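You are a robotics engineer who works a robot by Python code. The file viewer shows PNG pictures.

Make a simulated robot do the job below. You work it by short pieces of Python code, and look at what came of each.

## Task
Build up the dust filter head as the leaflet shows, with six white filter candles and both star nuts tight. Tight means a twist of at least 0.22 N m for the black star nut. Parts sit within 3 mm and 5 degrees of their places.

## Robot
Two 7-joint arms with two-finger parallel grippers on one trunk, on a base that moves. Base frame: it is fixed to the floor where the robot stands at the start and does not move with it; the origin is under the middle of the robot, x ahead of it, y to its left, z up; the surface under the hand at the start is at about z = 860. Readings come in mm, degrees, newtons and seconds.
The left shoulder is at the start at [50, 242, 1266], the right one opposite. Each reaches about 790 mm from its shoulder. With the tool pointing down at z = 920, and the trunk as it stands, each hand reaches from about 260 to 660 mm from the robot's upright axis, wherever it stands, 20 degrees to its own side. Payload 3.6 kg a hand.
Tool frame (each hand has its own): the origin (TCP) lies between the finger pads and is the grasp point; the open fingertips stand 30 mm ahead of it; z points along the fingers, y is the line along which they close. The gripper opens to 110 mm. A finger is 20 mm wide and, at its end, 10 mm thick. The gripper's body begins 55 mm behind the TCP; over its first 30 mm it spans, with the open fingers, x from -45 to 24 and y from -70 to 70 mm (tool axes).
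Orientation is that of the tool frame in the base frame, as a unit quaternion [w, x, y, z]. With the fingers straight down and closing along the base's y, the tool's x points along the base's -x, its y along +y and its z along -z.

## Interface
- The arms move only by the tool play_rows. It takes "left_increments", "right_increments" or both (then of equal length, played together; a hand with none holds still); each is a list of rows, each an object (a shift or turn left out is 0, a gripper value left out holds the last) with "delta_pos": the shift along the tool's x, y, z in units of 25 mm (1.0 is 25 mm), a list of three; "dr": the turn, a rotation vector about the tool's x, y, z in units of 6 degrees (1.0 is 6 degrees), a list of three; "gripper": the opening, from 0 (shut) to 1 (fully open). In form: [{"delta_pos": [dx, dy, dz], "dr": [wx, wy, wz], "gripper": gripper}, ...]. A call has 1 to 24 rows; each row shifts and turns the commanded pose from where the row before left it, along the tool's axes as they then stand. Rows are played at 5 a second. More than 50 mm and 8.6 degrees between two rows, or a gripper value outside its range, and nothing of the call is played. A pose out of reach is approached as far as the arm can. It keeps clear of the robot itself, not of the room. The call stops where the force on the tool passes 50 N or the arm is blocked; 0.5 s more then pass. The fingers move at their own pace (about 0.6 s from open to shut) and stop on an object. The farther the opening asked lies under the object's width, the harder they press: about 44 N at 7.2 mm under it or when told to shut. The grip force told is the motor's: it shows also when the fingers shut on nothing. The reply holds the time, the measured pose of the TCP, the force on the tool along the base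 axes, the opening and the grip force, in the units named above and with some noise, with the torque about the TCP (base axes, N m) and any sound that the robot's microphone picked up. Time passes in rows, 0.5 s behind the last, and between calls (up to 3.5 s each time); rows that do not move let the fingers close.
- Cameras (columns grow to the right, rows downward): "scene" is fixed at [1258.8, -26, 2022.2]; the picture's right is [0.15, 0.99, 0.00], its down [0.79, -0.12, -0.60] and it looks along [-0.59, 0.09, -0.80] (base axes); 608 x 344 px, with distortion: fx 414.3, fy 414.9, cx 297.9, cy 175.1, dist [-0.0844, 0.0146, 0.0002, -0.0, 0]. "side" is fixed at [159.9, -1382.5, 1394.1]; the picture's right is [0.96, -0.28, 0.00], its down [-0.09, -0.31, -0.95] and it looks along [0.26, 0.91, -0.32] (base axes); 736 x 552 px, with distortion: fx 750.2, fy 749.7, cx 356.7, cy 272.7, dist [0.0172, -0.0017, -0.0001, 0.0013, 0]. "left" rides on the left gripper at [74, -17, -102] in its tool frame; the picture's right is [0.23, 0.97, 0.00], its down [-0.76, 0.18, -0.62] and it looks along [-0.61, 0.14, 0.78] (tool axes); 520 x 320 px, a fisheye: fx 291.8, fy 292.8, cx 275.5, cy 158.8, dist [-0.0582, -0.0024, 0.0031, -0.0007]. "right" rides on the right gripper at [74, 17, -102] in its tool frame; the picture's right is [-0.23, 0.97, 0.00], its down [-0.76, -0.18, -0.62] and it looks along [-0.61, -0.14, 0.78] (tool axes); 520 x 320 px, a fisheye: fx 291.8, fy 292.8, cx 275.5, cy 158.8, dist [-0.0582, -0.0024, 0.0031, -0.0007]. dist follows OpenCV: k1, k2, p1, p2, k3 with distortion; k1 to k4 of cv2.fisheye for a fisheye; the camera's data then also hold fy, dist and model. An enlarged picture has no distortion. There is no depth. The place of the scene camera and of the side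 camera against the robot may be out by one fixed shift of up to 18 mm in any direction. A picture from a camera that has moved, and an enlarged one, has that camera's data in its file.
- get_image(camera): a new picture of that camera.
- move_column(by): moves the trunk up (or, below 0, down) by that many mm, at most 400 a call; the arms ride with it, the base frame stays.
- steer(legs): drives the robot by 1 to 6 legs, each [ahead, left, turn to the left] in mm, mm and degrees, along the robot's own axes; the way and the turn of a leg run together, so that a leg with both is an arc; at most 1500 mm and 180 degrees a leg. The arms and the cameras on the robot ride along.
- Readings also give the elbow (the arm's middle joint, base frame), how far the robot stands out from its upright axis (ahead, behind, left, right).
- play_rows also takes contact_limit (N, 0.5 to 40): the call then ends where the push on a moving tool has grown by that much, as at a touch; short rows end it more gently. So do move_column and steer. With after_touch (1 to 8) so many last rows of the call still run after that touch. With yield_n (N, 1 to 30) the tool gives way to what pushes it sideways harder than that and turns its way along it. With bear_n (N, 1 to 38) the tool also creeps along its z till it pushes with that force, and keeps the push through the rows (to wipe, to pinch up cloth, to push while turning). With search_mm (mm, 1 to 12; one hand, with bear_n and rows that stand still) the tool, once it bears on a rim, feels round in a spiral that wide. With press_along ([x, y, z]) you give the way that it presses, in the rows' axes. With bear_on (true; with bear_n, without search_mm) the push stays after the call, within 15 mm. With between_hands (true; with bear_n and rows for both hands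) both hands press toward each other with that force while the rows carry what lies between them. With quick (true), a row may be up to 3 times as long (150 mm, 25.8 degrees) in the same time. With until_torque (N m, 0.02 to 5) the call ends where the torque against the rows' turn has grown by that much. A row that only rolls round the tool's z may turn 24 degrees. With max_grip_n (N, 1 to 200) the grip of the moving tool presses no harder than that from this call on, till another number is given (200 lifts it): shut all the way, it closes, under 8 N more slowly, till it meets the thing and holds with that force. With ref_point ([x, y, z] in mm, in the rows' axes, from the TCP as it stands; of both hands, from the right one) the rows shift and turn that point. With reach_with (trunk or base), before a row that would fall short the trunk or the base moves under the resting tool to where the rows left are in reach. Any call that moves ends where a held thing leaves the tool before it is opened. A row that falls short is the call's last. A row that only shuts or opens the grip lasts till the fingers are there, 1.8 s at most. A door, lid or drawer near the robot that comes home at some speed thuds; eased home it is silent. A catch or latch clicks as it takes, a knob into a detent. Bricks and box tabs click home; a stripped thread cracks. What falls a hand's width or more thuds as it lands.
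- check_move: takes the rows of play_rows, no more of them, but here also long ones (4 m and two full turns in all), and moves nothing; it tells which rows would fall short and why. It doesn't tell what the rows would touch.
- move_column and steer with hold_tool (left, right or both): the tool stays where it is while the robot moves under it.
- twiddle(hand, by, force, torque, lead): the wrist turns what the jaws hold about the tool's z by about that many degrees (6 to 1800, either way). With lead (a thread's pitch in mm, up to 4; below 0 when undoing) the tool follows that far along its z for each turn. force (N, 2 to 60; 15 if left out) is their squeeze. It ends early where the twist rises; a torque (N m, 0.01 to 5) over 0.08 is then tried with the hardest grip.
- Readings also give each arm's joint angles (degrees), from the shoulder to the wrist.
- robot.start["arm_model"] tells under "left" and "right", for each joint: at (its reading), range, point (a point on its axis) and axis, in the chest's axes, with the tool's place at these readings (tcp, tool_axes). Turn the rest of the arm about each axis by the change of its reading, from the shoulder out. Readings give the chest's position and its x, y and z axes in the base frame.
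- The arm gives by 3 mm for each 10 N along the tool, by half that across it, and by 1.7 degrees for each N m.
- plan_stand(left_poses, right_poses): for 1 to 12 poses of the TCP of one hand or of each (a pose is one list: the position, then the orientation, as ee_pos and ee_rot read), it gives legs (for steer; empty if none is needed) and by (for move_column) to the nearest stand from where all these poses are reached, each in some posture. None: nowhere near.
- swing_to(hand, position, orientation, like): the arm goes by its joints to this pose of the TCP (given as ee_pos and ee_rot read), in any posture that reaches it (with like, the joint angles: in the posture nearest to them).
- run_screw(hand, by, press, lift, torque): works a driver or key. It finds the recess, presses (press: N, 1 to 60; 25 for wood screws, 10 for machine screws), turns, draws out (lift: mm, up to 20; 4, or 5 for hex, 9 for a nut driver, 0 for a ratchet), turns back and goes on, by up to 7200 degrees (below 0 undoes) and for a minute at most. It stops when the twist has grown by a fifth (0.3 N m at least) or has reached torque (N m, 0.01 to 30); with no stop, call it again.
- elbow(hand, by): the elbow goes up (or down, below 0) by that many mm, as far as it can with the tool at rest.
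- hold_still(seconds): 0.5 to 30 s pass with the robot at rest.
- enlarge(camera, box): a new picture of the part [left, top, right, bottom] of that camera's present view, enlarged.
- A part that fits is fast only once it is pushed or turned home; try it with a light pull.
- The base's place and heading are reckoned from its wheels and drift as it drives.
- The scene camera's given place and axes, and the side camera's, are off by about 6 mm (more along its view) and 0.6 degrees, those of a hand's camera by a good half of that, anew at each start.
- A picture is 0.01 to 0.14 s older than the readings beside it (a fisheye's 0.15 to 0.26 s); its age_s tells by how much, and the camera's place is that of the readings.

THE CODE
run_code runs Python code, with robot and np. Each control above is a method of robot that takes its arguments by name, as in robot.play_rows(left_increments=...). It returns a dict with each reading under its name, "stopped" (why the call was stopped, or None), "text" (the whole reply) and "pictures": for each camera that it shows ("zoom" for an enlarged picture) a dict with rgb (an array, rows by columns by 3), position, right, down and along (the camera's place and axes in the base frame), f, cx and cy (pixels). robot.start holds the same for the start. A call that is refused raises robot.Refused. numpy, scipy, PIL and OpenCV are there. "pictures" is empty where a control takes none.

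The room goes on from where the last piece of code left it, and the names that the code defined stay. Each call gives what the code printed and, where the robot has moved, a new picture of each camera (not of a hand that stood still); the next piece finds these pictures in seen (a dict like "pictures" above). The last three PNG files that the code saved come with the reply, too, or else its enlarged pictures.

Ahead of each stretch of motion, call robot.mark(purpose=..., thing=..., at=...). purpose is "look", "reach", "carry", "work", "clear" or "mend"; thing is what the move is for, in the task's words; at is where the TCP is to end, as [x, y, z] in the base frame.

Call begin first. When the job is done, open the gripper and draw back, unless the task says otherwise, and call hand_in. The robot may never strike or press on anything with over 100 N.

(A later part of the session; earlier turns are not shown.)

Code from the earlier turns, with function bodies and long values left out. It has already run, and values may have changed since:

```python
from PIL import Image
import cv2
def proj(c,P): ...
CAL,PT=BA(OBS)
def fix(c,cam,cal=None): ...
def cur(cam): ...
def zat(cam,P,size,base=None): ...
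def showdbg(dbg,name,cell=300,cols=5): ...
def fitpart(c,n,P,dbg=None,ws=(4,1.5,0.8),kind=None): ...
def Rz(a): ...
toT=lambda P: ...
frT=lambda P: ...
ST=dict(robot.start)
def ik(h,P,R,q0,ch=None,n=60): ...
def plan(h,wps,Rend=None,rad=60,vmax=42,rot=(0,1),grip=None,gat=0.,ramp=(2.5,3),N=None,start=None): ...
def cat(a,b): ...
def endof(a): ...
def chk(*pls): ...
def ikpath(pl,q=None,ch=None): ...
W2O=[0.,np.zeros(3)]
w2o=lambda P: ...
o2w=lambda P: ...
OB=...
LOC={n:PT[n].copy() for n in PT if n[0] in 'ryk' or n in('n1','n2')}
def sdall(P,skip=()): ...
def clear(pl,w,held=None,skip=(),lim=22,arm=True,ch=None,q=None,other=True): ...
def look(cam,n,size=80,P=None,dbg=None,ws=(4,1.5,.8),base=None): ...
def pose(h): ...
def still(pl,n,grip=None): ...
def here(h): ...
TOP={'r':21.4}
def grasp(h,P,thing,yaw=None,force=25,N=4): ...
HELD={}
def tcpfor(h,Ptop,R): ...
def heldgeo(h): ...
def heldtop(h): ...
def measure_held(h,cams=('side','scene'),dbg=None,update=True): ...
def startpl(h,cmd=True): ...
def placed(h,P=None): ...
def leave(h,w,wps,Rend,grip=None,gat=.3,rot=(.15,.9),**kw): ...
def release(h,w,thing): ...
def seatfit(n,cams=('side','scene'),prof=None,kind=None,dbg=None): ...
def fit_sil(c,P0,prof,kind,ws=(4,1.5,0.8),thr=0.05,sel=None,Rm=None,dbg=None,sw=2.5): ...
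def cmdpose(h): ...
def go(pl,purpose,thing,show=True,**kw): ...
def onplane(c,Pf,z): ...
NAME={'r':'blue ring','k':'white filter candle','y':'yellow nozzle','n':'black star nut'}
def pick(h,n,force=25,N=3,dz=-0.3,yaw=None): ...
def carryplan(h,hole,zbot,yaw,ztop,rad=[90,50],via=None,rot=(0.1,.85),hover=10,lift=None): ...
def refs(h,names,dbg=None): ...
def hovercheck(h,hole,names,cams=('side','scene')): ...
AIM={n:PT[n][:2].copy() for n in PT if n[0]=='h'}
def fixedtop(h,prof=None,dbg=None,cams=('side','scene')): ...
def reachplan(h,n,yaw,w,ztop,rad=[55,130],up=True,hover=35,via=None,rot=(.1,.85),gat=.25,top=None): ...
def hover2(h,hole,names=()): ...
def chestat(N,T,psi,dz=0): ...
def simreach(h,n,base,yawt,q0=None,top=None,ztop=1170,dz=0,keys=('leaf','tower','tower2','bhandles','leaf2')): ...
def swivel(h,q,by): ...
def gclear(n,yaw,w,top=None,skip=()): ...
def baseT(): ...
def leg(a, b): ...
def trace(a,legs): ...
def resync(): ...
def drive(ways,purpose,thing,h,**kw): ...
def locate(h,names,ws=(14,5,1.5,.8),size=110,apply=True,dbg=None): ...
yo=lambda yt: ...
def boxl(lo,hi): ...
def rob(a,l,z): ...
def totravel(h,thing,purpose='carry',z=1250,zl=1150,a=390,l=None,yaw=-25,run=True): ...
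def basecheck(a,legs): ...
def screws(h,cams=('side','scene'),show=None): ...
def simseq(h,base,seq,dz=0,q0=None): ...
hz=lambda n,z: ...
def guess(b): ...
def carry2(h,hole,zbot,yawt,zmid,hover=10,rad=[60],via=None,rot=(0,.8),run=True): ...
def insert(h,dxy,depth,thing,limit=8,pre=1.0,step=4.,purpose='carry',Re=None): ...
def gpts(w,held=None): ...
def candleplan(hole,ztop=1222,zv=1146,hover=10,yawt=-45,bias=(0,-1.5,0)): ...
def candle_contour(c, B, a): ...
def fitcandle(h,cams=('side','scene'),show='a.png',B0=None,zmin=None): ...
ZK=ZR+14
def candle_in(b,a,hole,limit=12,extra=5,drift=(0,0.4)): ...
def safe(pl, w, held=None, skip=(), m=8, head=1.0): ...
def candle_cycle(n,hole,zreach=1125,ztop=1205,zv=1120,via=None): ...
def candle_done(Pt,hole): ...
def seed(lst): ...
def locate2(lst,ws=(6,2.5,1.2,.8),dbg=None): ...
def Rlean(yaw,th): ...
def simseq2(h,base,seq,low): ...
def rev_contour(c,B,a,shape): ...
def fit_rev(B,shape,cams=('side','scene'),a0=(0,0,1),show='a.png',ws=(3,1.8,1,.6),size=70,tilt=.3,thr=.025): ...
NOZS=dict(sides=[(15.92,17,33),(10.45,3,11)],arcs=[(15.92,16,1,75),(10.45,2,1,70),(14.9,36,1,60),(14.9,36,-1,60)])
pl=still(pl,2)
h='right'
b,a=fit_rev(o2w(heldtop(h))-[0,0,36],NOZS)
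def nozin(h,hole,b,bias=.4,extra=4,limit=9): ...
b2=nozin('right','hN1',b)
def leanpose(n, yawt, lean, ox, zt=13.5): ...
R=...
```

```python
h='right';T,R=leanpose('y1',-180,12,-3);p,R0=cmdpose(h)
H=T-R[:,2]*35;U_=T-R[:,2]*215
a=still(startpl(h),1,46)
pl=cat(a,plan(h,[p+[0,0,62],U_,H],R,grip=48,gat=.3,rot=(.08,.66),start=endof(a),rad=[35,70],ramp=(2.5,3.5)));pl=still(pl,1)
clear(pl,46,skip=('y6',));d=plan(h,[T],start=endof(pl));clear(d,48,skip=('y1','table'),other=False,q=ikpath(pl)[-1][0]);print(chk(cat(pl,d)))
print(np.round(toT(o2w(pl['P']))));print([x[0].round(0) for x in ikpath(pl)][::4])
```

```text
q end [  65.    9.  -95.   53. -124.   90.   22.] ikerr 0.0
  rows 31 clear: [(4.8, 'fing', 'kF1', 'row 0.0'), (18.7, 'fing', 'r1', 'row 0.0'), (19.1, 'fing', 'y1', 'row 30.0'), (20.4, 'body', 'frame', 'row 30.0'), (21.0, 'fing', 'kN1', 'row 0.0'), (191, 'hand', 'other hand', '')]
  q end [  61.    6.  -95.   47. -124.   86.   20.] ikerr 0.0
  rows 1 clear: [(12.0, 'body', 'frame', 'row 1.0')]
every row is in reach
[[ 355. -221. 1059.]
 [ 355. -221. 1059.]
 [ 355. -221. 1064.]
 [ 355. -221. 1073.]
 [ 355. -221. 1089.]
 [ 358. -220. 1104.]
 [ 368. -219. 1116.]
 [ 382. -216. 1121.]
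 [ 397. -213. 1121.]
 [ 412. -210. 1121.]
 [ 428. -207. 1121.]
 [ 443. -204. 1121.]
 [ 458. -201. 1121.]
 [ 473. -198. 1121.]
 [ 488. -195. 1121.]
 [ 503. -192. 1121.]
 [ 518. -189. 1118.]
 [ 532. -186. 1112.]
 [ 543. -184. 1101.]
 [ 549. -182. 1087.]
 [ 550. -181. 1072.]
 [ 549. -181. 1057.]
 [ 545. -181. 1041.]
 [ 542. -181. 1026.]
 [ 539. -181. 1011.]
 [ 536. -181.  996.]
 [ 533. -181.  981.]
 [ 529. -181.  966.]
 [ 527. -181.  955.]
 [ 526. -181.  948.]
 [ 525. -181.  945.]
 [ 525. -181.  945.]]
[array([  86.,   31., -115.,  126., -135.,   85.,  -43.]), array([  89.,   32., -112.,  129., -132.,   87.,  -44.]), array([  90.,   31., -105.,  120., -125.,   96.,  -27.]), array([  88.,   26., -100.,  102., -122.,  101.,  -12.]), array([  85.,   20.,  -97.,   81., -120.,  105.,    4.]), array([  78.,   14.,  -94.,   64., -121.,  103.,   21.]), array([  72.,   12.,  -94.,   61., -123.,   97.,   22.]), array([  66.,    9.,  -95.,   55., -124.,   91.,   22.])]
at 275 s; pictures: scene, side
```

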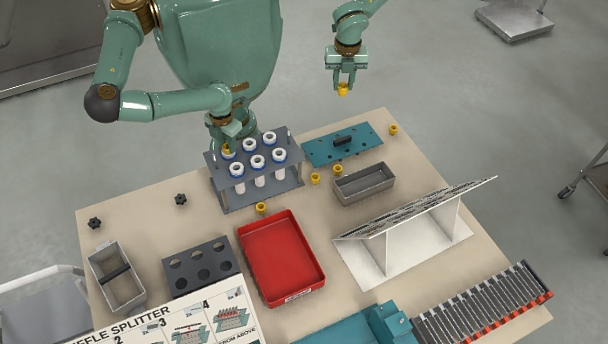

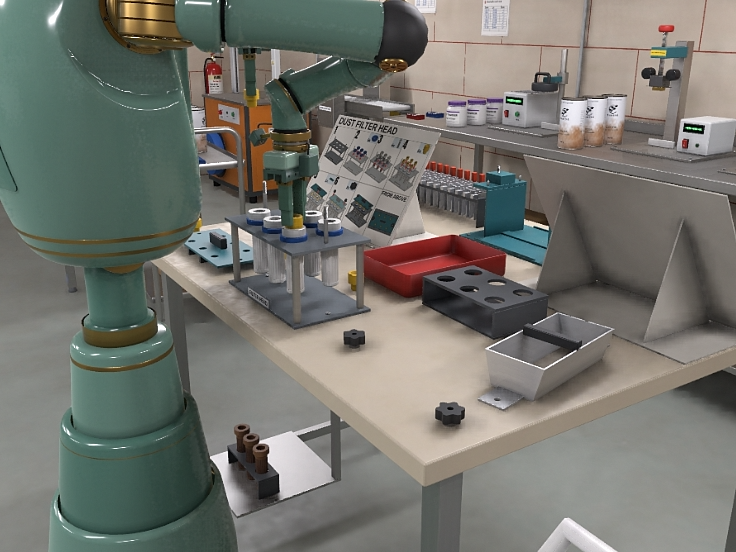

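```python
release(h,46,'yellow nozzle')
p,R0=cmdpose(h)
pl=still(plan(h,[p+[0,0,62],U_,H],R,grip=48,gat=.3,rot=(.07,.8),start=(p,R0),rad=[35,70],ramp=(2.5,3.5)),1)
clear(pl,46,skip=('y6',));safe(pl,46,skip=('y6',))
go(pl,'reach','yellow nozzle')
dbg=[];c,f=look(h,'y1',dbg=dbg);Pt=onplane(c,f[0],LOC['y1'][2]);print(Pt-w2o(LOC['y1']));showdbg(dbg,'a.png',400)
screws(h);print(seatfit('y6'))
```

```text
q end [  65.    9.  -95.   53. -124.   89.   22.] ikerr 0.0
  rows 24 clear: [(4.9, 'fing', 'kF1', 'row 0.0'), (18.7, 'fing', 'r1', 'row 0.0'), (19.1, 'fing', 'y1', 'row 23.0'), (20.4, 'body', 'frame', 'row 23.0'), (20.9, 'fing', 'kN1', 'row 0.0'), (189, 'hand', 'other hand', '')]
t 280.2 stopped: None
  right [560.0, -71.0, 945.1] yaw -167.3 lean 12.12 F [0.2, -0.6, 0.2] M [-0.03, -0.03, -0.01] w 47.5 gf 0.1 q [65.7, 8.8, -96.7, 52.9, -121.2, 88.7, 22.2]
  | right joints allow a turn about the tool's z of: [160.0, -190.0]
  err to aim [array([ 0.26, -1.2 ,  0.03])] true-cmd [array([ 0.26, -1.2 ,  0.03])]
right y1 across [ 1.73  0.14 -1.49] on z [2.98 0.22] (-0.28, 0.05, 82)
[2.98 0.22 0.  ]
   side 6 screws; offset [-1.08  0.14 -0.67] score 0.17
   side [-0.14  0.07  0.17] (-0.11, 0.27, 47)
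   scene [ 0.43 -0.04 -0.37] (-0.02, 0.05, 29)
y6 at [ 403.69 -113.28 1044.68] off [ 0.17  0.08 -0.1 ] [0.4, 0.4]
[ 403.69 -113.28 1044.68]
at 280 s; pictures: scene, right, side, a.png
```

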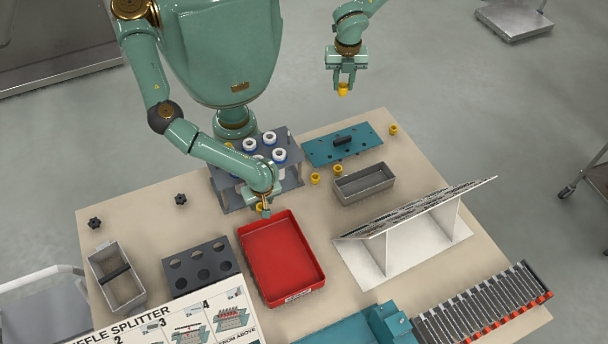

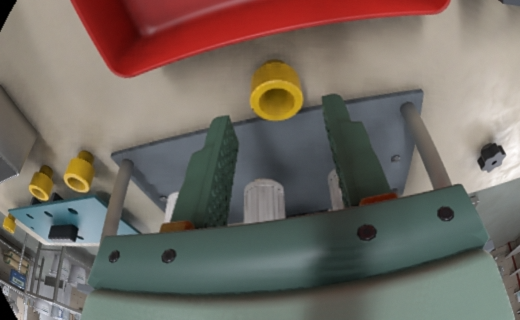

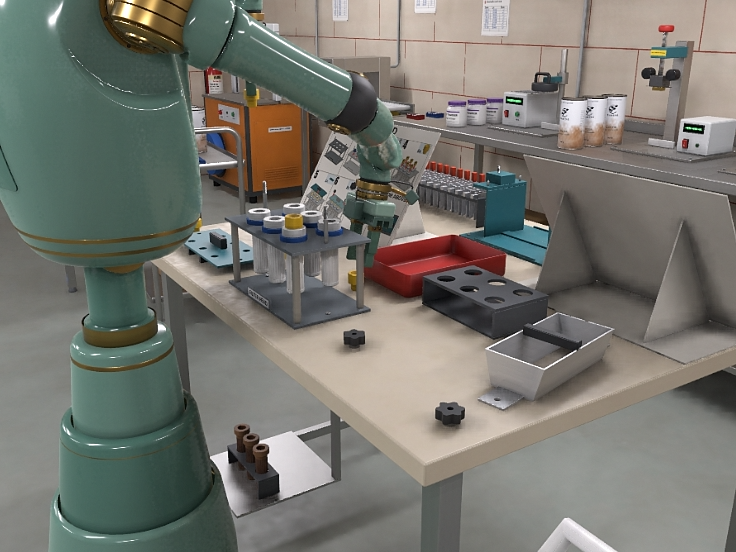

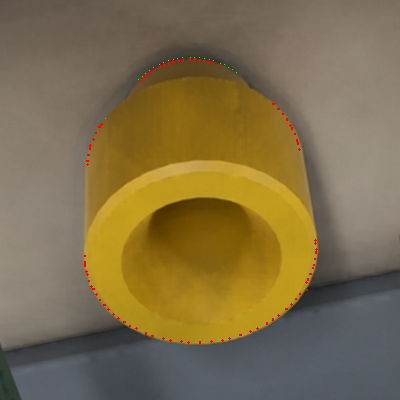

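```python
def leangrasp(h,n,Pt,R,ox=-3,zt=13.5,force=20):
    T=Pt-R@np.array([ox,0,zt]);pl=plan(h,[T],R,N=3,ramp=(1,2.5));clear(pl,48,skip=(n,'table'),other=False);pl=still(still(pl,1),1,0)
    r=go(pl,'reach',NAME[n[0]],max_grip_n=force)
    p,R=pose(h);HELD[h]=(n,R.T@(Pt-p));print('held guess',HELD[h])
    dbg=[];c=zat(h,Pt,75);f=fitpart(c,n,Pt,dbg,ws=(3,1.2,.7));print('hand cam',f[0]-Pt,f[1:])
    Pz=onplane(c,f[0],Pt[2]);HELD[h]=(n,R.T@(Pz-p));print('held',HELD[h]);showdbg(dbg,'a.png',400)
Pt=w2o(LOC['y1'])+[2.3,.2,-.7]
leangrasp('right','y1',Pt,R)
```

```text
q end [  62.    6.  -97.   46. -121.   85.   20.] ikerr 0.0
  rows 3 clear: [(14.3, 'body', 'frame', 'row 3.0')]
t 283.3 stopped: None
  right [556.4, -70.8, 910.1] yaw -166.9 lean 11.93 F [-0.6, -0.5, 1.4] M [-0.07, 0.04, 0.0] w 30.1 gf 16.3 q [62.0, 5.1, -97.0, 45.0, -121.2, 84.8, 19.9]
  | right joints allow a turn about the tool's z of: [160.0, -190.0]
  err to aim [array([0.38, 2.23, 0.15])] true-cmd [array([0.64, 1.03, 0.18])]
held guess ('y1', array([-3.85,  2.03, 13.83]))
hand cam [-1.44  1.73  1.36] (-0.34, 0.08, 76)
held ('y1', array([-6.29, -0.2 , 14.33]))
at 283 s; pictures: scene, right, side, a.png
```

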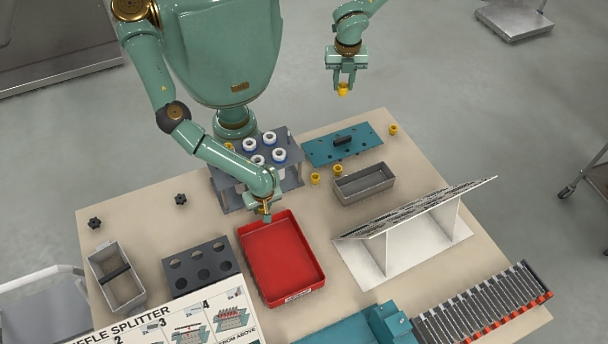

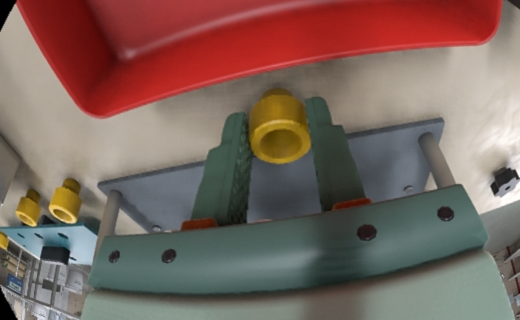

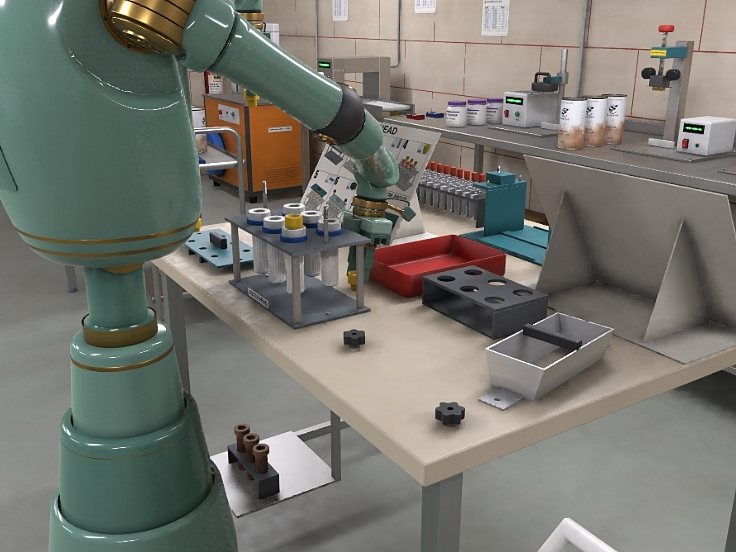

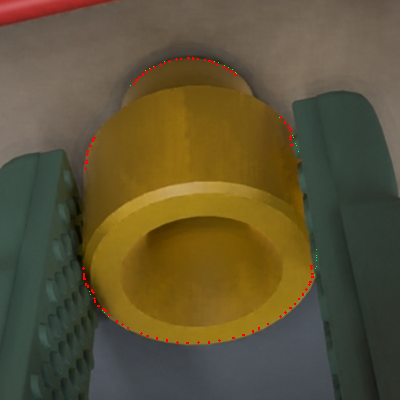

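```python
def leancarry(h,hole,Re,up=210,zmid=1112,hover=9,rad=[60,45],rot=(.45,.9)):
    p,R=cmdpose(h);T=tcpfor(h,w2o(np.r_[AIM[hole],ZK+hover+36]),Re)
    pl=still(plan(h,[p-R[:,2]*up,[T[0],T[1],zmid],T],Re,rad=rad,rot=rot,start=(p,R),ramp=(2.5,4)),2)
    clear(pl,ST[h+'_grip_width'],heldgeo(h),skip=(HELD[h][0],'table'));print(chk(pl));print(np.round(toT(o2w(pl['P']))));return pl
Rg=pose('right')[1]
pl=leancarry('right','hF1',Rg,up=215,zmid=1122)
d=plan('right',[pl['P'][-1]-[0,0,26]],start=endof(pl));clear(d,46,skip=('y1','kN1'),other=False,q=ikpath(pl)[-1][0])
```

```text
q end [  78.   31.  -96.  102. -124.  101.   43.] ikerr 0.0
  rows 14 clear: [(6.3, 'held', 'kN1', 'row 12.0'), (14.2, 'body', 'frame', 'row 0.0'), (20.3, 'held', 'r5', 'row 12.0'), (237, 'hand', 'other hand', '')]
every row is in reach
[[ 520. -180.  910.]
 [ 522. -180.  920.]
 [ 527. -180.  943.]
 [ 535. -180.  981.]
 [ 543. -180. 1018.]
 [ 550. -179. 1055.]
 [ 553. -181. 1092.]
 [ 529. -190. 1118.]
 [ 493. -202. 1121.]
 [ 462. -212. 1119.]
 [ 444. -218. 1104.]
 [ 440. -219. 1089.]
 [ 439. -219. 1082.]
 [ 439. -219. 1082.]
 [ 439. -219. 1082.]]
  q end [  75.   30.  -97.  100. -125.   98.   43.] ikerr 0.0
  rows 1 clear: [(14.4, 'fing', 'kN2', 'row 1.0'), (14.4, 'fing', 'r5', 'row 1.0'), (19.3, 'fing', 'r2', 'row 1.0')]
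at 283 s; pictures: scene, side
```

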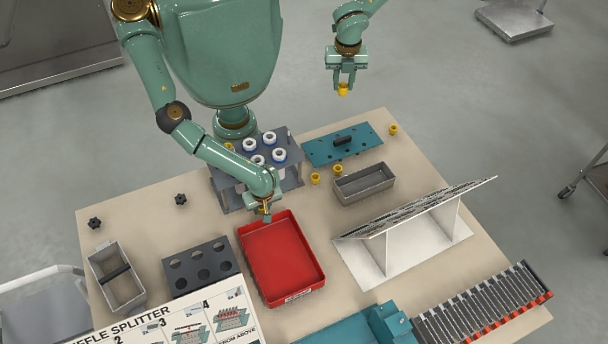

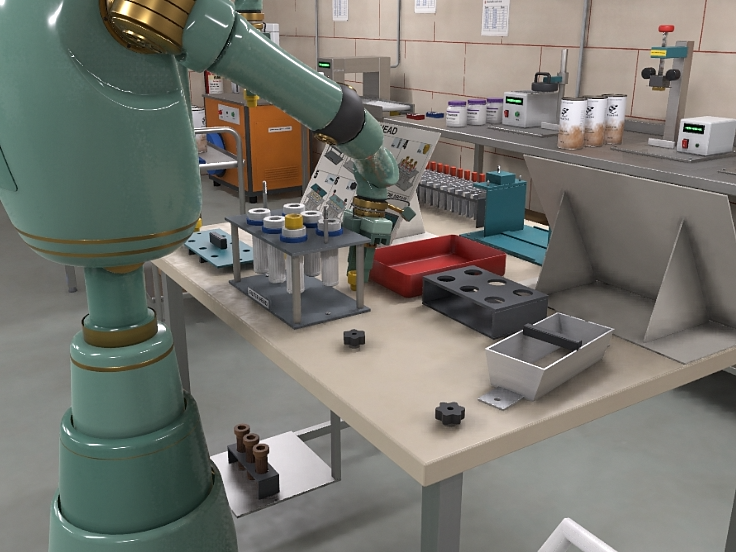

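```python
go(pl,'carry','yellow nozzle')
b,a=fit_rev(o2w(heldtop(h))-[0,0,36],NOZS);print('d',AIM['hF1']-b[:2])
```

```text
t 286.1 stopped: None
  right [483.9, -128.7, 1081.9] yaw -166.8 lean 11.58 F [-0.8, 0.1, -0.1] M [0.02, 0.01, -0.01] w 30.1 gf 16.7 q [77.5, 31.3, -94.6, 102.3, -124.5, 101.5, 42.1]
  | right joints allow a turn about the tool's z of: [150.0, -220.0]
  err to aim [array([-0.23, -1.06, -0.6 ])] true-cmd [array([-0.23, -1.06, -0.6 ])]
   bottom [ 474.19  -93.63 1033.72] minus guess [ 0.35 -0.87  0.62] lean/100 [-0.17 -0.17] inliers [(70, 121), (11, 121)]
d [-0.16  1.88]
at 286 s; pictures: scene, right, side, a.png
```

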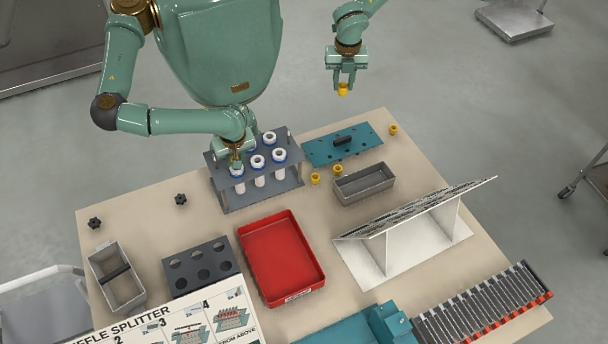

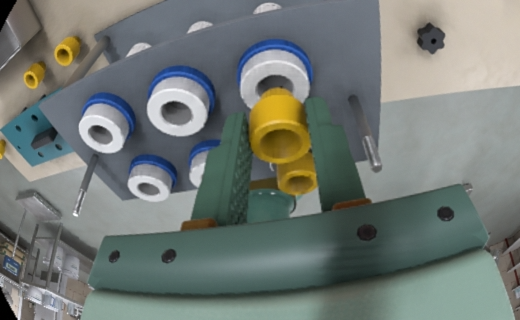

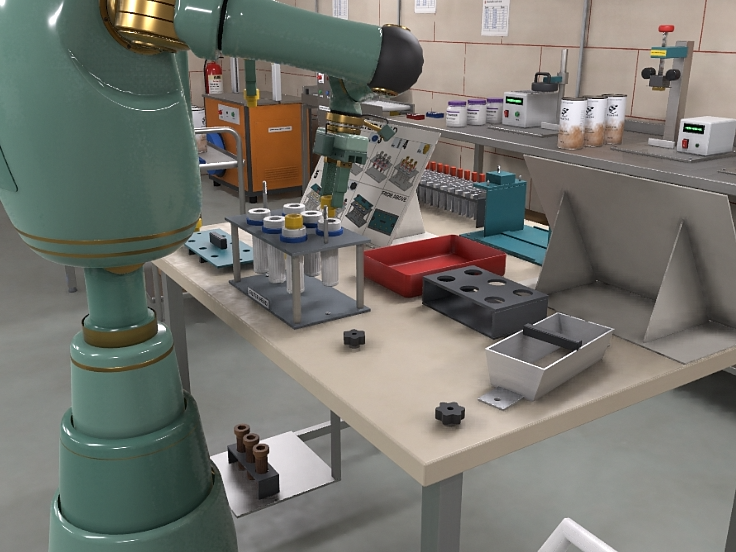

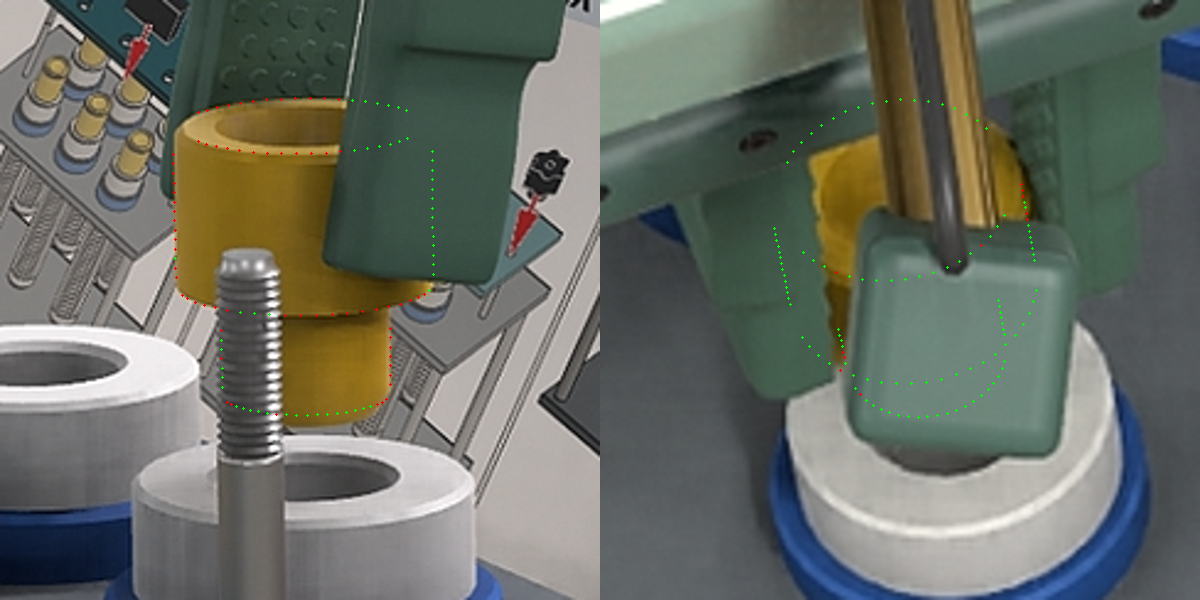

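```python
def handrel(h,cn):
    dbg=[];Pk=w2o(LOC[cn]);c=zat(h,Pk+[0,0,15],110);fk_=fitpart(c,cn,Pk,dbg,ws=(3,1.2,.7));Py=heldtop(h);fy=fitpart(c,'y',Py,dbg,ws=(3,1.2,.7))
    showdbg(dbg,'a.png',500);K=onplane(c,fk_[0],Pk[2]);Y=onplane(c,fy[0],b[2]+36)
    print('candle',K-Pk,fk_[1:],'nozzle',Y-Py,fy[1:],'candle-nozzle (world)',(Rz(-W2O[0])@(K-Y))[:2]);return (Rz(-W2O[0])@(K-Y))[:2]
handrel('right','kN1')
```

```text
candle [ 0.55 -0.    0.  ] (0.09, 0.04, 69) nozzle [0.71 0.06 0.62] (-0.23, 0.11, 63) candle-nozzle (world) [0.03 0.93]
at 286 s; pictures: a.png
```

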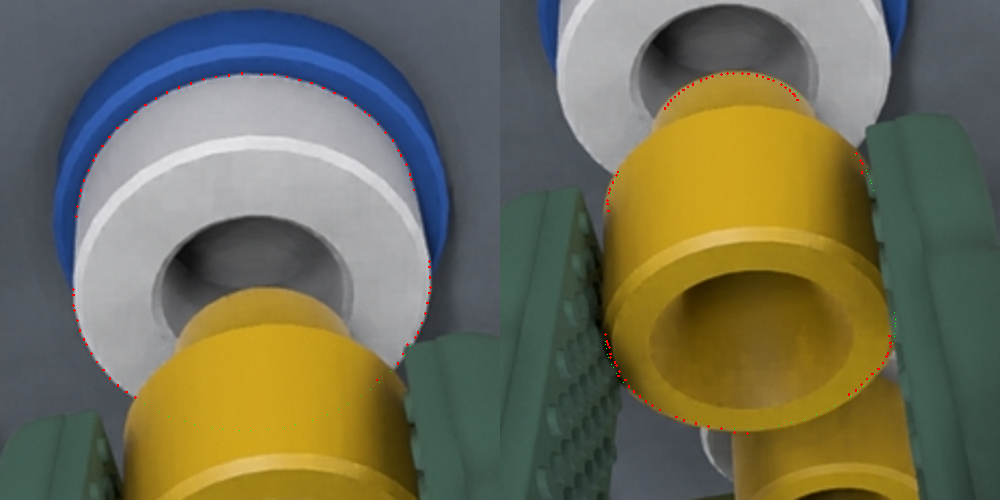

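```python
b[:2]=AIM['hF1']-[-.05,1.2]
b2=nozin('right','hF1',b)
```

```text
shift [0.17 0.81]
t 288.5 stopped: stopped in row 8 (right hand): the force on the tool changed by as much as was asked; the commanded pose now lies on the row's line, as far along as the tool got
  right [485.9, -127.0, 1056.9] yaw -166.8 lean 11.58 F [-0.6, -0.3, 2.0] M [-0.03, 0.04, 0.02] w 30.1 gf 16.6 q [74.9, 30.3, -95.6, 99.9, -125.8, 99.0, 42.1]
  | right joints allow a turn about the tool's z of: [150.0, -220.0] / stopped in row 8 (right hand): the force on the tool changed by as much as was asked; the commanded pose now lies on the row's line, as far along as the tool got
  err to aim [array([1.01, 0.88, 3.43])] true-cmd [array([0., 0., 0.])]
   bottom [ 473.65  -92.48 1009.16] minus guess [-0.37 -0.73  0.67] lean/100 [ 0.93 -0.34] inliers [(38, 121), (13, 121)]
top z 1045.1555765785436 off hole [-0.83  0.24]
at 288 s; pictures: scene, right, side, a.png
```

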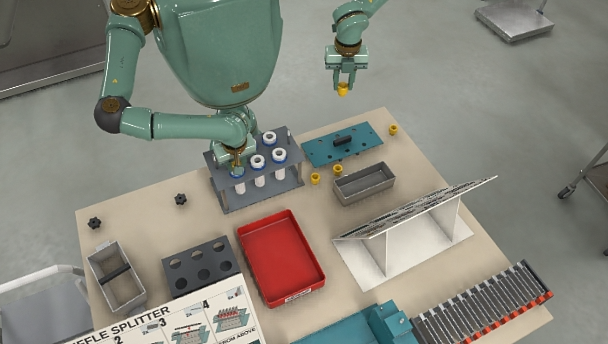

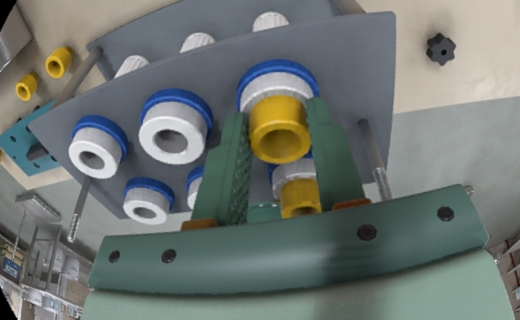

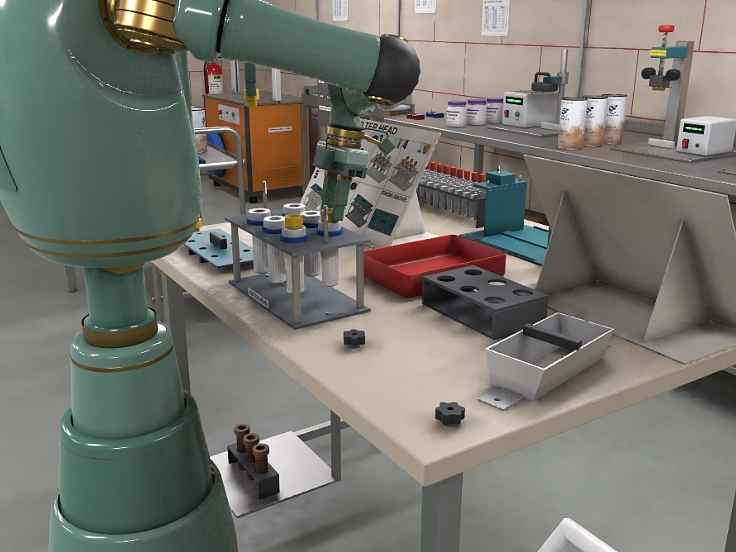

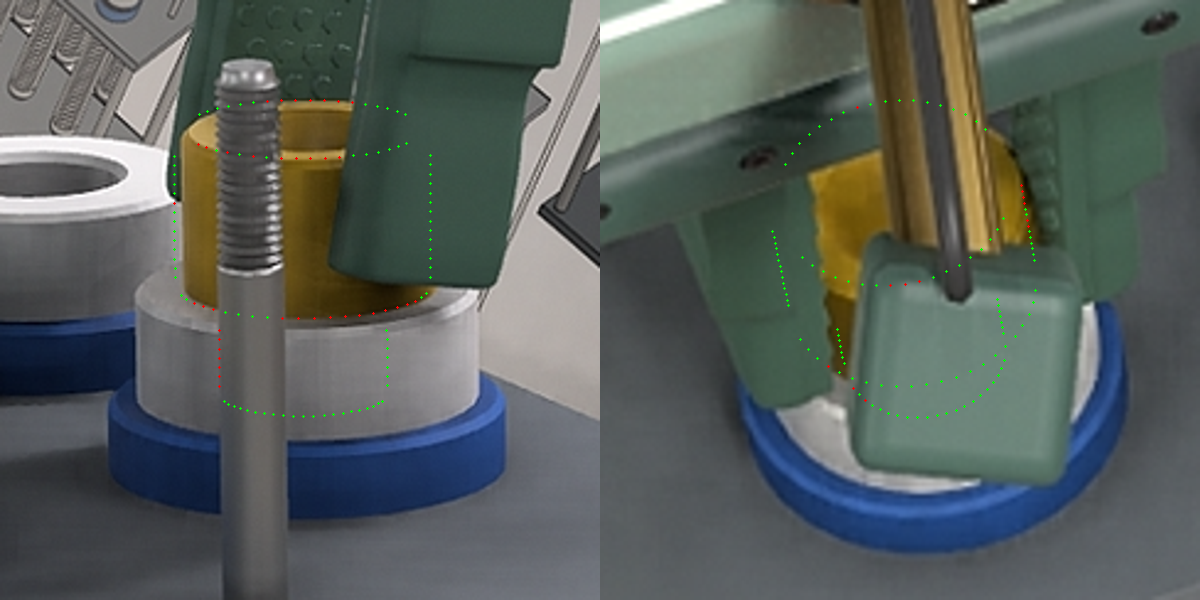

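```python
ims=[]
for n in ('n1','n2'):
    for cam in ('scene','side'):
        c=zat(cam,LOC[n]-[0,0,8],70);uv=proj(c,LOC[n]-[0,0,8])[0];ppm=c['f']/((LOC[n]-c['position'])@c['along']);hh=int(32*ppm)
        I=c['rgb'][max(0,int(uv[1])-hh):int(uv[1])+hh,max(0,int(uv[0])-hh):int(uv[0])+hh].astype(float)
        I=(255*(I/255)**.55).astype(np.uint8);ims.append(Image.fromarray(I).resize((500,500),Image.BICUBIC));print(n,cam,ppm)
W=Image.new('RGB',(1000,1000))
for k,i in enumerate(ims): W.paste(i,(500*(k%2),500*(k//2)))
W.save('a.png')
def ortho(c,C,z,half=30,s=10,gam=.55):
    g=np.arange(-half,half,1/s);X,Y=np.meshgrid(g,g);Pt=frT(np.c_[C[0]-Y.ravel(),C[1]-X.ravel(),np.full(X.size,z)])  # up=+N, left=+T
    uv=proj(c,Pt).astype(np.float32);I=cv2.remap(c['rgb'],uv[:,0].reshape(X.shape),uv[:,1].reshape(X.shape),cv2.INTER_CUBIC)
    return (255*(I/255.)**gam).astype(np.uint8)
W=Image.new('RGB',(1200,600))
for k,n in enumerate(('n1','n2')):
    c=zat('scene',LOC[n],70);W.paste(Image.fromarray(ortho(c,toT(LOC[n]),LOC[n][2])),(600*k,0))
W.save('b.png')
```

```text
n1 scene 1.8014286827871655
n1 side 4.486783338482229
n2 scene 1.8034301032484896
n2 side 3.6265540066058177
at 288 s; pictures: a.png, b.png
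```

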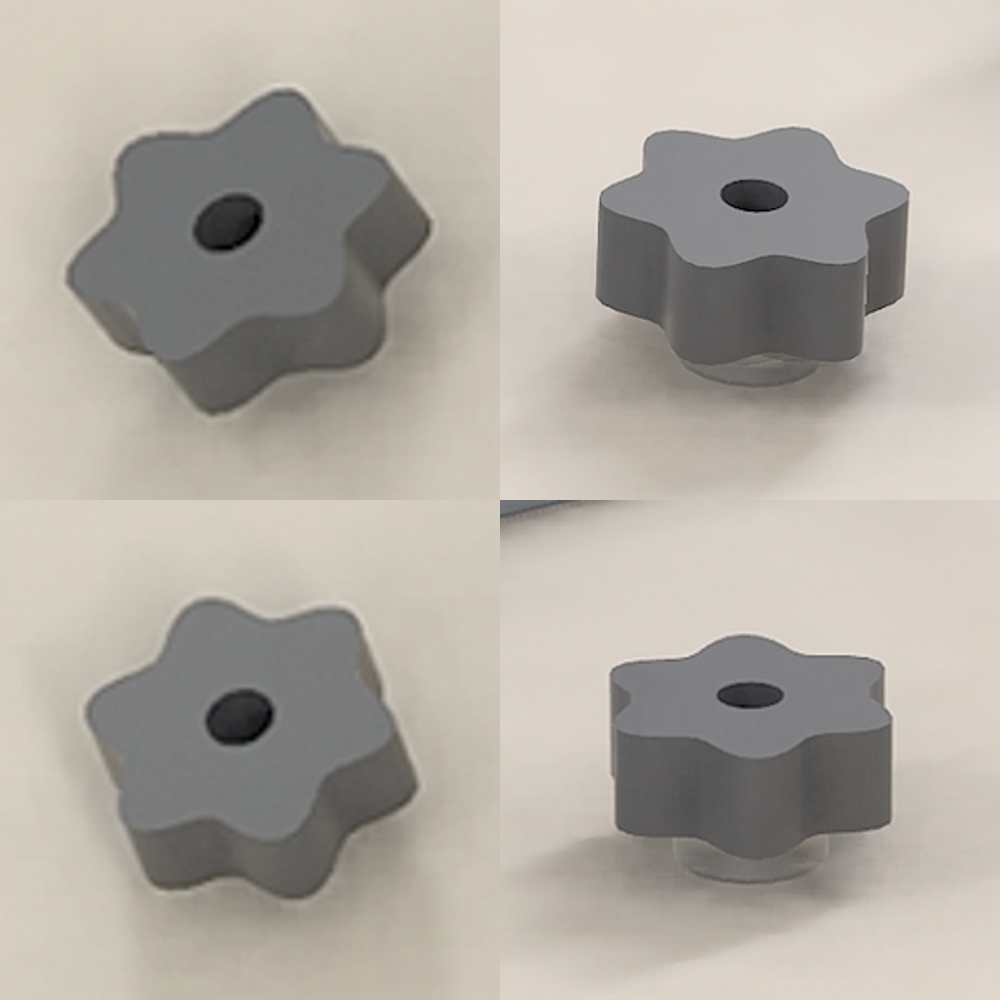

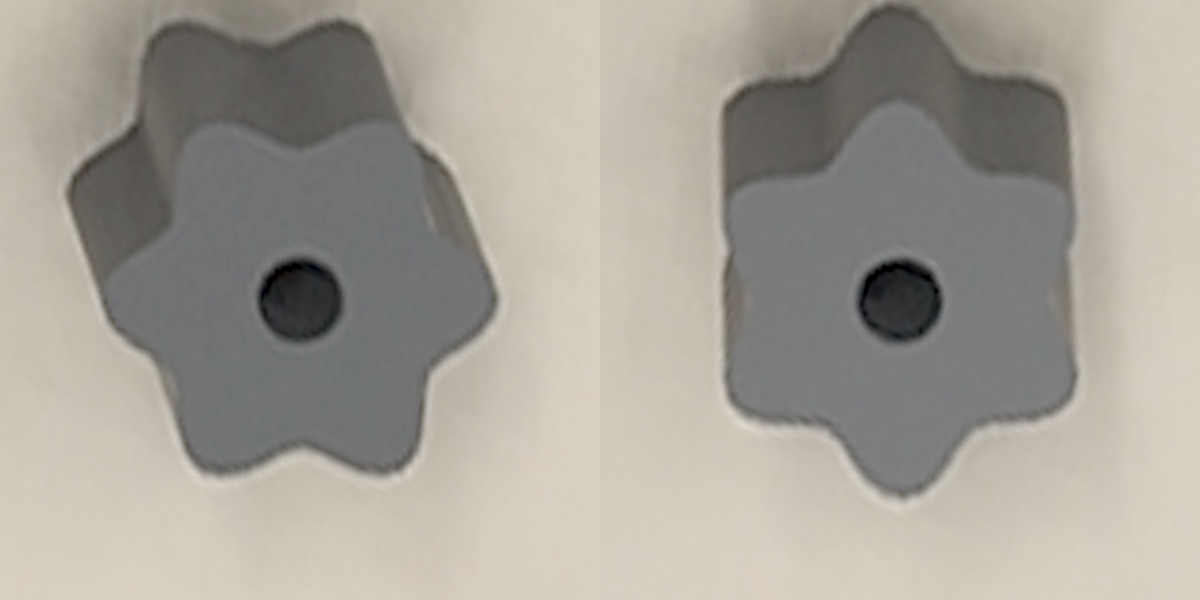

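```python
placed('right',np.r_[AIM['hF1'],1044.7]);TOP['n']=14.5
def pad(a,b):
    na,nb=len(a['P']),len(b['P'])
    return (still(a,nb-na) if nb>na else a),(still(b,na-nb) if na>nb else b)
def mutual(a,b,wa,wb):
    from scipy.spatial import cKDTree
    out=[]
    oa,ob=ikpath(a),ikpath(b)
    for i in range(len(a['P'])):
        S=[]
        for pl,w,o in((a,wa,oa),(b,wb,ob)):
            X=np.concatenate(list(gpts(w).values()))[::5]@pl['R'][i].T+pl['P'][i];pts=o[i][2];S.append((X,np.linspace(pts[3],pts[5],10)))
        t=cKDTree(S[0][0]);t2=cKDTree(S[1][0])
        out.append(round(min(t.query(S[1][0])[0].min(),t.query(S[1][1])[0].min()-55,t2.query(S[0][1])[0].min()-55)))
    print('hand to hand',out)
for yt in(-90,-150):
    pr=reachplan('right','n1',yo(yt),56,1125,rad=[35,130],hover=45,rot=(.12,.85))
plL=carry2('left','hF2',ZK,-35,1185,rad=[60],hover=9)
```

```text
q end [  82.   84. -133.   86.  -98.   44.  -98.] ikerr 0.0
  rows 20 clear: [(7.1, 'fing', 'kN1', 'row 0.0'), (9.1, 'fing', 'kN2', 'row 0.0'), (11.9, 'fing', 'y1', 'row 0.0'), (15.1, 'fing', 'r5', 'row 0.0'), (16.4, 'fing', 'r2', 'row 0.0'), (252, 'hand', 'other hand', '')]
  q end [  73.   76. -134.   78.  -85.   33. -100.] ikerr 0.0
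  rows 2 clear: []
every row is in reach
  q end [  77.   84. -127.   86.  -99.   44.  -38.] ikerr 0.0
  rows 20 clear: [(7.1, 'fing', 'kN1', 'row 0.0'), (9.1, 'fing', 'kN2', 'row 0.0'), (11.9, 'fing', 'y1', 'row 0.0'), (15.1, 'fing', 'r5', 'row 0.0'), (16.4, 'fing', 'r2', 'row 0.0'), (252, 'hand', 'other hand', '')]
  q end [  69.   76. -129.   78.  -88.   34.  -40.] ikerr 0.0
  rows 2 clear: []
every row is in reach
  q end [  88.    3. -107.   93.  111.  -87.   78.] ikerr 0.0
  rows 12 clear: [(-15, 'hand', 'other hand', ''), (9.0, 'held', 'kN2', 'row 12.0')]
left hand would fall short: row 9, 10, 11 (row 9: the arm would meet the other arm; short by 4.0 mm and 0.0 degrees; another posture of the arm reaches the last pose; with reach_with the robot looks for a place from which the rows are in reach)
at 288 s; pictures: scene, side
```

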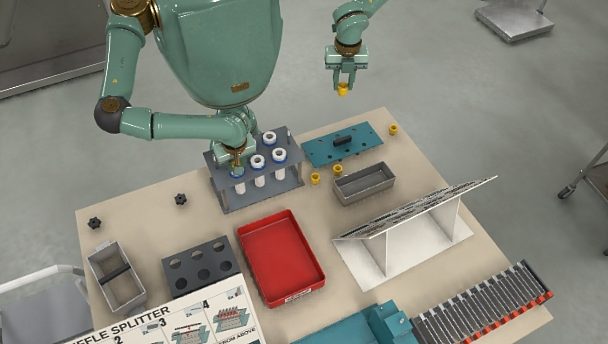

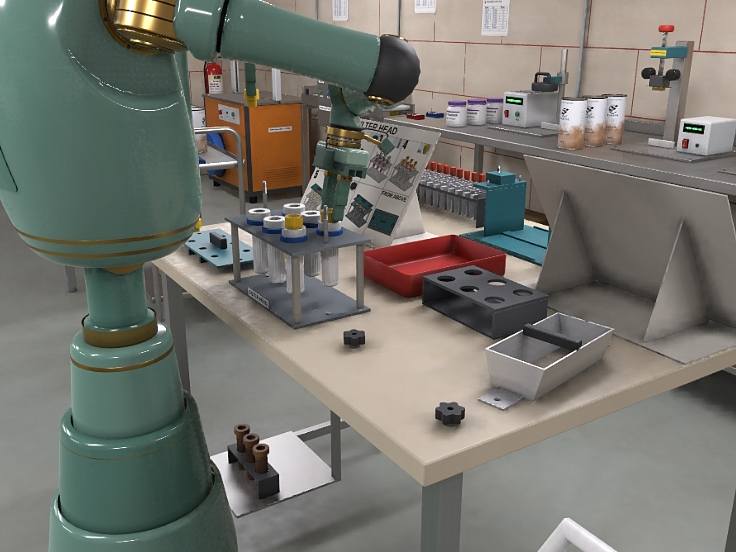

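```python
def sight(h,P,R,q,w,targets,cams=('side','scene')):
    q,e,pts=ik(h,P,R,q);X=o2w(np.concatenate(list(gpts(w).values()))[::3]@R.T+P);A=o2w(np.r_[np.linspace(pts[1],pts[3],15),np.linspace(pts[3],pts[5],15)]);out={}
    for cam in cams:
        C=fix(cur(cam),cam)['position'];ds=[]
        for t in targets:
            v=t-C;L=np.linalg.norm(v);v=v/L
            def dd(Y): s=np.clip((Y-C)@v,0,L-60);return np.linalg.norm(Y-C-s[:,None]*v,axis=1).min()
            ds.append(round(min(dd(X),dd(A)-55)))
        out[cam]=ds
    return out
tg=[np.r_[AIM[k],1055] for k in('hF2','hF3','hN2','hN3')]+[PT['sL']+[0,0,10],PT['sR']+[0,0,10]]
pr=reachplan('right','n1',yo(-150),56,1125,rad=[35,130],hover=45,rot=(.12,.85))
print(sight('right',pr['P'][-1],pr['R'][-1],ikpath(pr)[-1][0],56,tg))
# left hand starts a few rows later
a0=still(startpl('left'),7);pl2=cat(a0,still(plL,2));A_,B_=pad(pr,pl2);mutual(A_,B_,56,31);print(len(A_['P']),chk(A_,B_))
```

```text
q end [  77.   84. -127.   86.  -99.   44.  -38.] ikerr 0.0
  rows 20 clear: [(7.1, 'fing', 'kN1', 'row 0.0'), (9.1, 'fing', 'kN2', 'row 0.0'), (11.9, 'fing', 'y1', 'row 0.0'), (15.1, 'fing', 'r5', 'row 0.0'), (16.4, 'fing', 'r2', 'row 0.0'), (252, 'hand', 'other hand', '')]
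  q end [  69.   76. -129.   78.  -88.   34.  -40.] ikerr 0.0
  rows 2 clear: []
every row is in reach
{'side': [58, 67, 92, 100, 82, 47], 'scene': [453, 483, 402, 432, 471, 344]}
hand to hand [233, 230, 226, 245, 283, 322, 361, 401, 431, 446, 447, 444, 441, 437, 428, 414, 410, 410, 411, 411, 411, 411]
22 every row is in reach
at 288 s; pictures: scene, side
```

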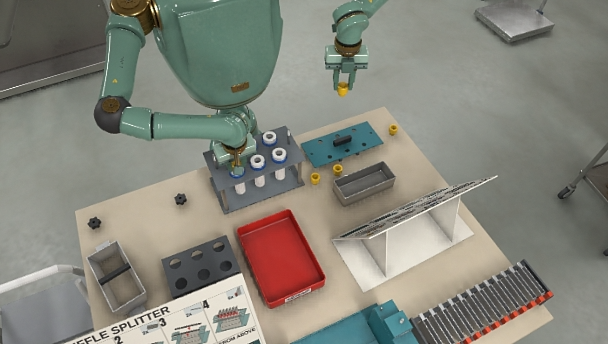

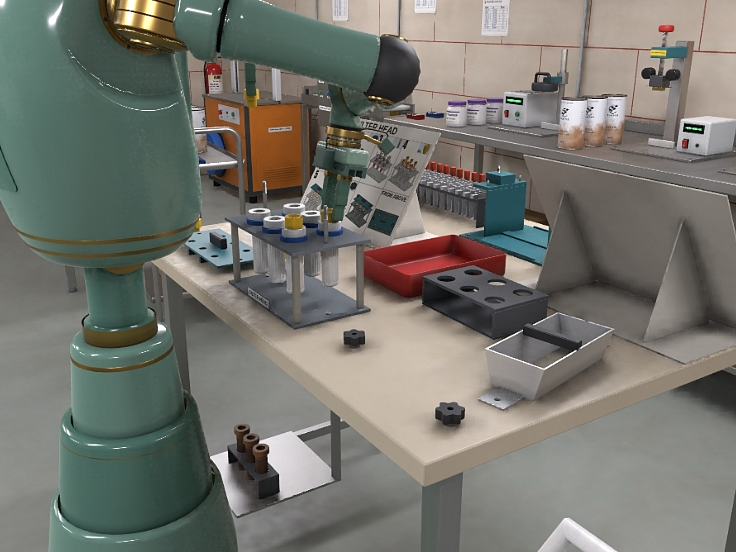

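```python
release('right',46,'yellow nozzle')
pr=reachplan('right','n1',yo(-150),56,1125,rad=[35,130],hover=55,rot=(.12,.85));safe(pr,46,skip=('y1',))
go(pr,'reach','black star nut')
P=seatfit('y1');print(P[:2]-PT['hF1'][:2]);LOC['y1']=P
plL=still(carry2('left','hF2',ZK,-35,1185,rad=[60],hover=9),2)
```

```text
q end [  78.   86. -126.   88. -101.   47.  -38.] ikerr 0.0
  rows 20 clear: [(7.1, 'fing', 'kN1', 'row 0.0'), (9.1, 'fing', 'kN2', 'row 0.0'), (11.9, 'fing', 'y1', 'row 0.0'), (15.1, 'fing', 'r5', 'row 0.0'), (16.4, 'fing', 'r2', 'row 0.0'), (252, 'hand', 'other hand', '')]
  q end [  69.   76. -129.   78.  -87.   34.  -39.] ikerr 0.0
  rows 2 clear: []
every row is in reach
t 293.1 stopped: None
  right [495.2, -607.4, 951.5] yaw -136.9 lean 0.16 F [0.2, 1.3, 0.8] M [-0.05, 0.01, 0.02] w 56.0 gf 0.2 q [73.4, 85.9, -121.7, 87.0, -100.8, 46.9, -38.9]
  | right joints allow a turn about the tool's z of: [210.0, -130.0]
  err to aim [array([-0.63,  0.49, -1.52])] true-cmd [array([-0.63,  0.49, -1.52])]
   side [ 0.84 -0.18  0.11] (-0.28, 0.09, 80)
   scene [ 0.55  0.2  -0.46] (-0.34, 0.08, 78)
y1 at [ 474.96  -91.53 1044.71] off [0.93 0.23 0.01] [0.0, 0.0]
[0.48 1.19]
  q end [  87.    3. -106.   92.  110.  -88.   78.] ikerr 0.0
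  rows 12 clear: [(9.0, 'held', 'kN2', 'row 12.0'), (420, 'hand', 'other hand', '')]
every row is in reach
at 293 s; pictures: scene, right, side, 846_zoom.png, 847_zoom.png
```

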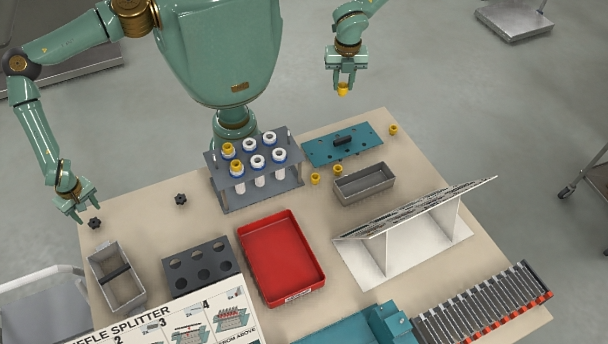

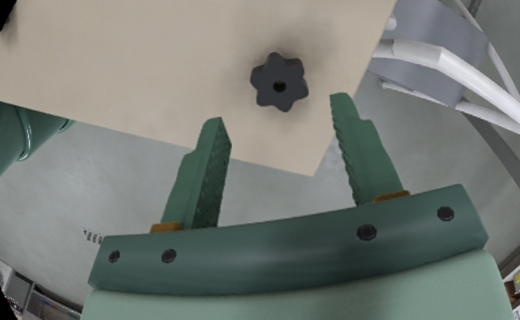

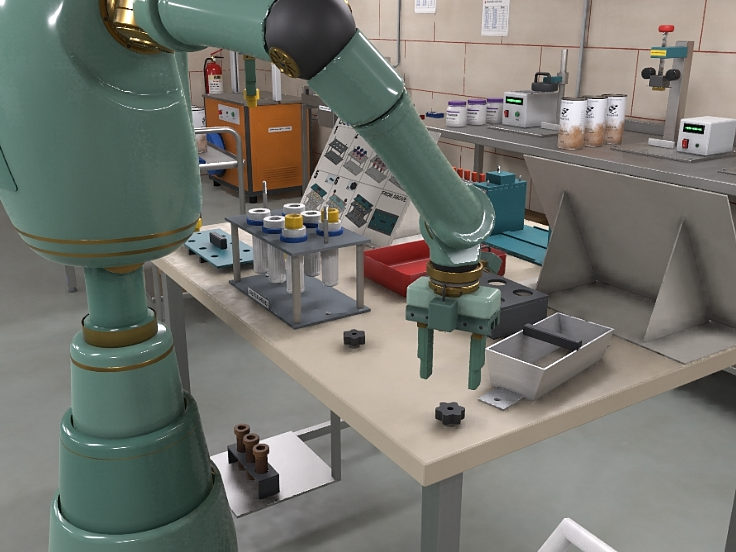

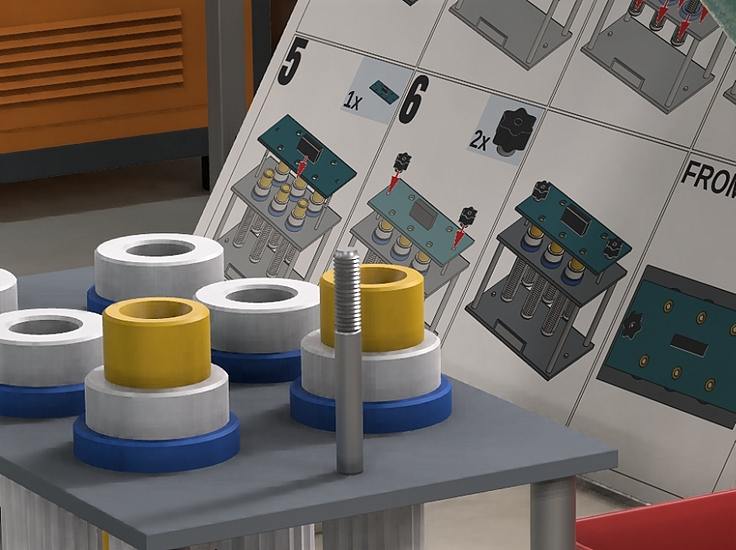

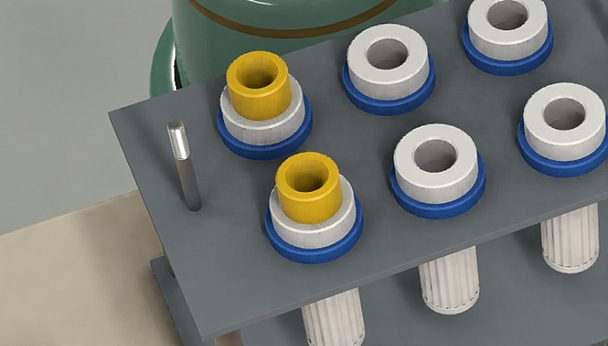

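```python
h='left';safe(plL,31,heldgeo(h),skip=('y5',));go(plL,'carry','yellow nozzle')
b,a=fit_rev(o2w(heldtop(h))-[0,0,36],NOZS);print('d',AIM['hF2']-b[:2]);print(pose('right')[0])
```

```text
t 296.0 stopped: None
  left [458.1, -63.3, 1087.5] yaw -22.0 lean 0.41 F [-0.1, 0.3, -0.2] M [-0.02, -0.01, 0.0] w 30.2 gf 17.6 q [88.5, 3.0, -107.5, 92.8, 110.6, -86.1, 78.5]
  | left joints allow a turn about the tool's z of: [260.0, -130.0]
  err to aim [array([-0.13, -2.26, -0.83])] true-cmd [array([-0.13, -2.26, -0.83])]
   bottom [ 453.43  -26.11 1033.87] minus guess [-1.33  2.57  0.99] lean/100 [-0.08  0.12] inliers [(76, 121), (85, 121)]
d [ 1.24 -0.32]
[ 492.73 -605.39  952.29]
at 296 s; pictures: scene, left, side, a.png
```

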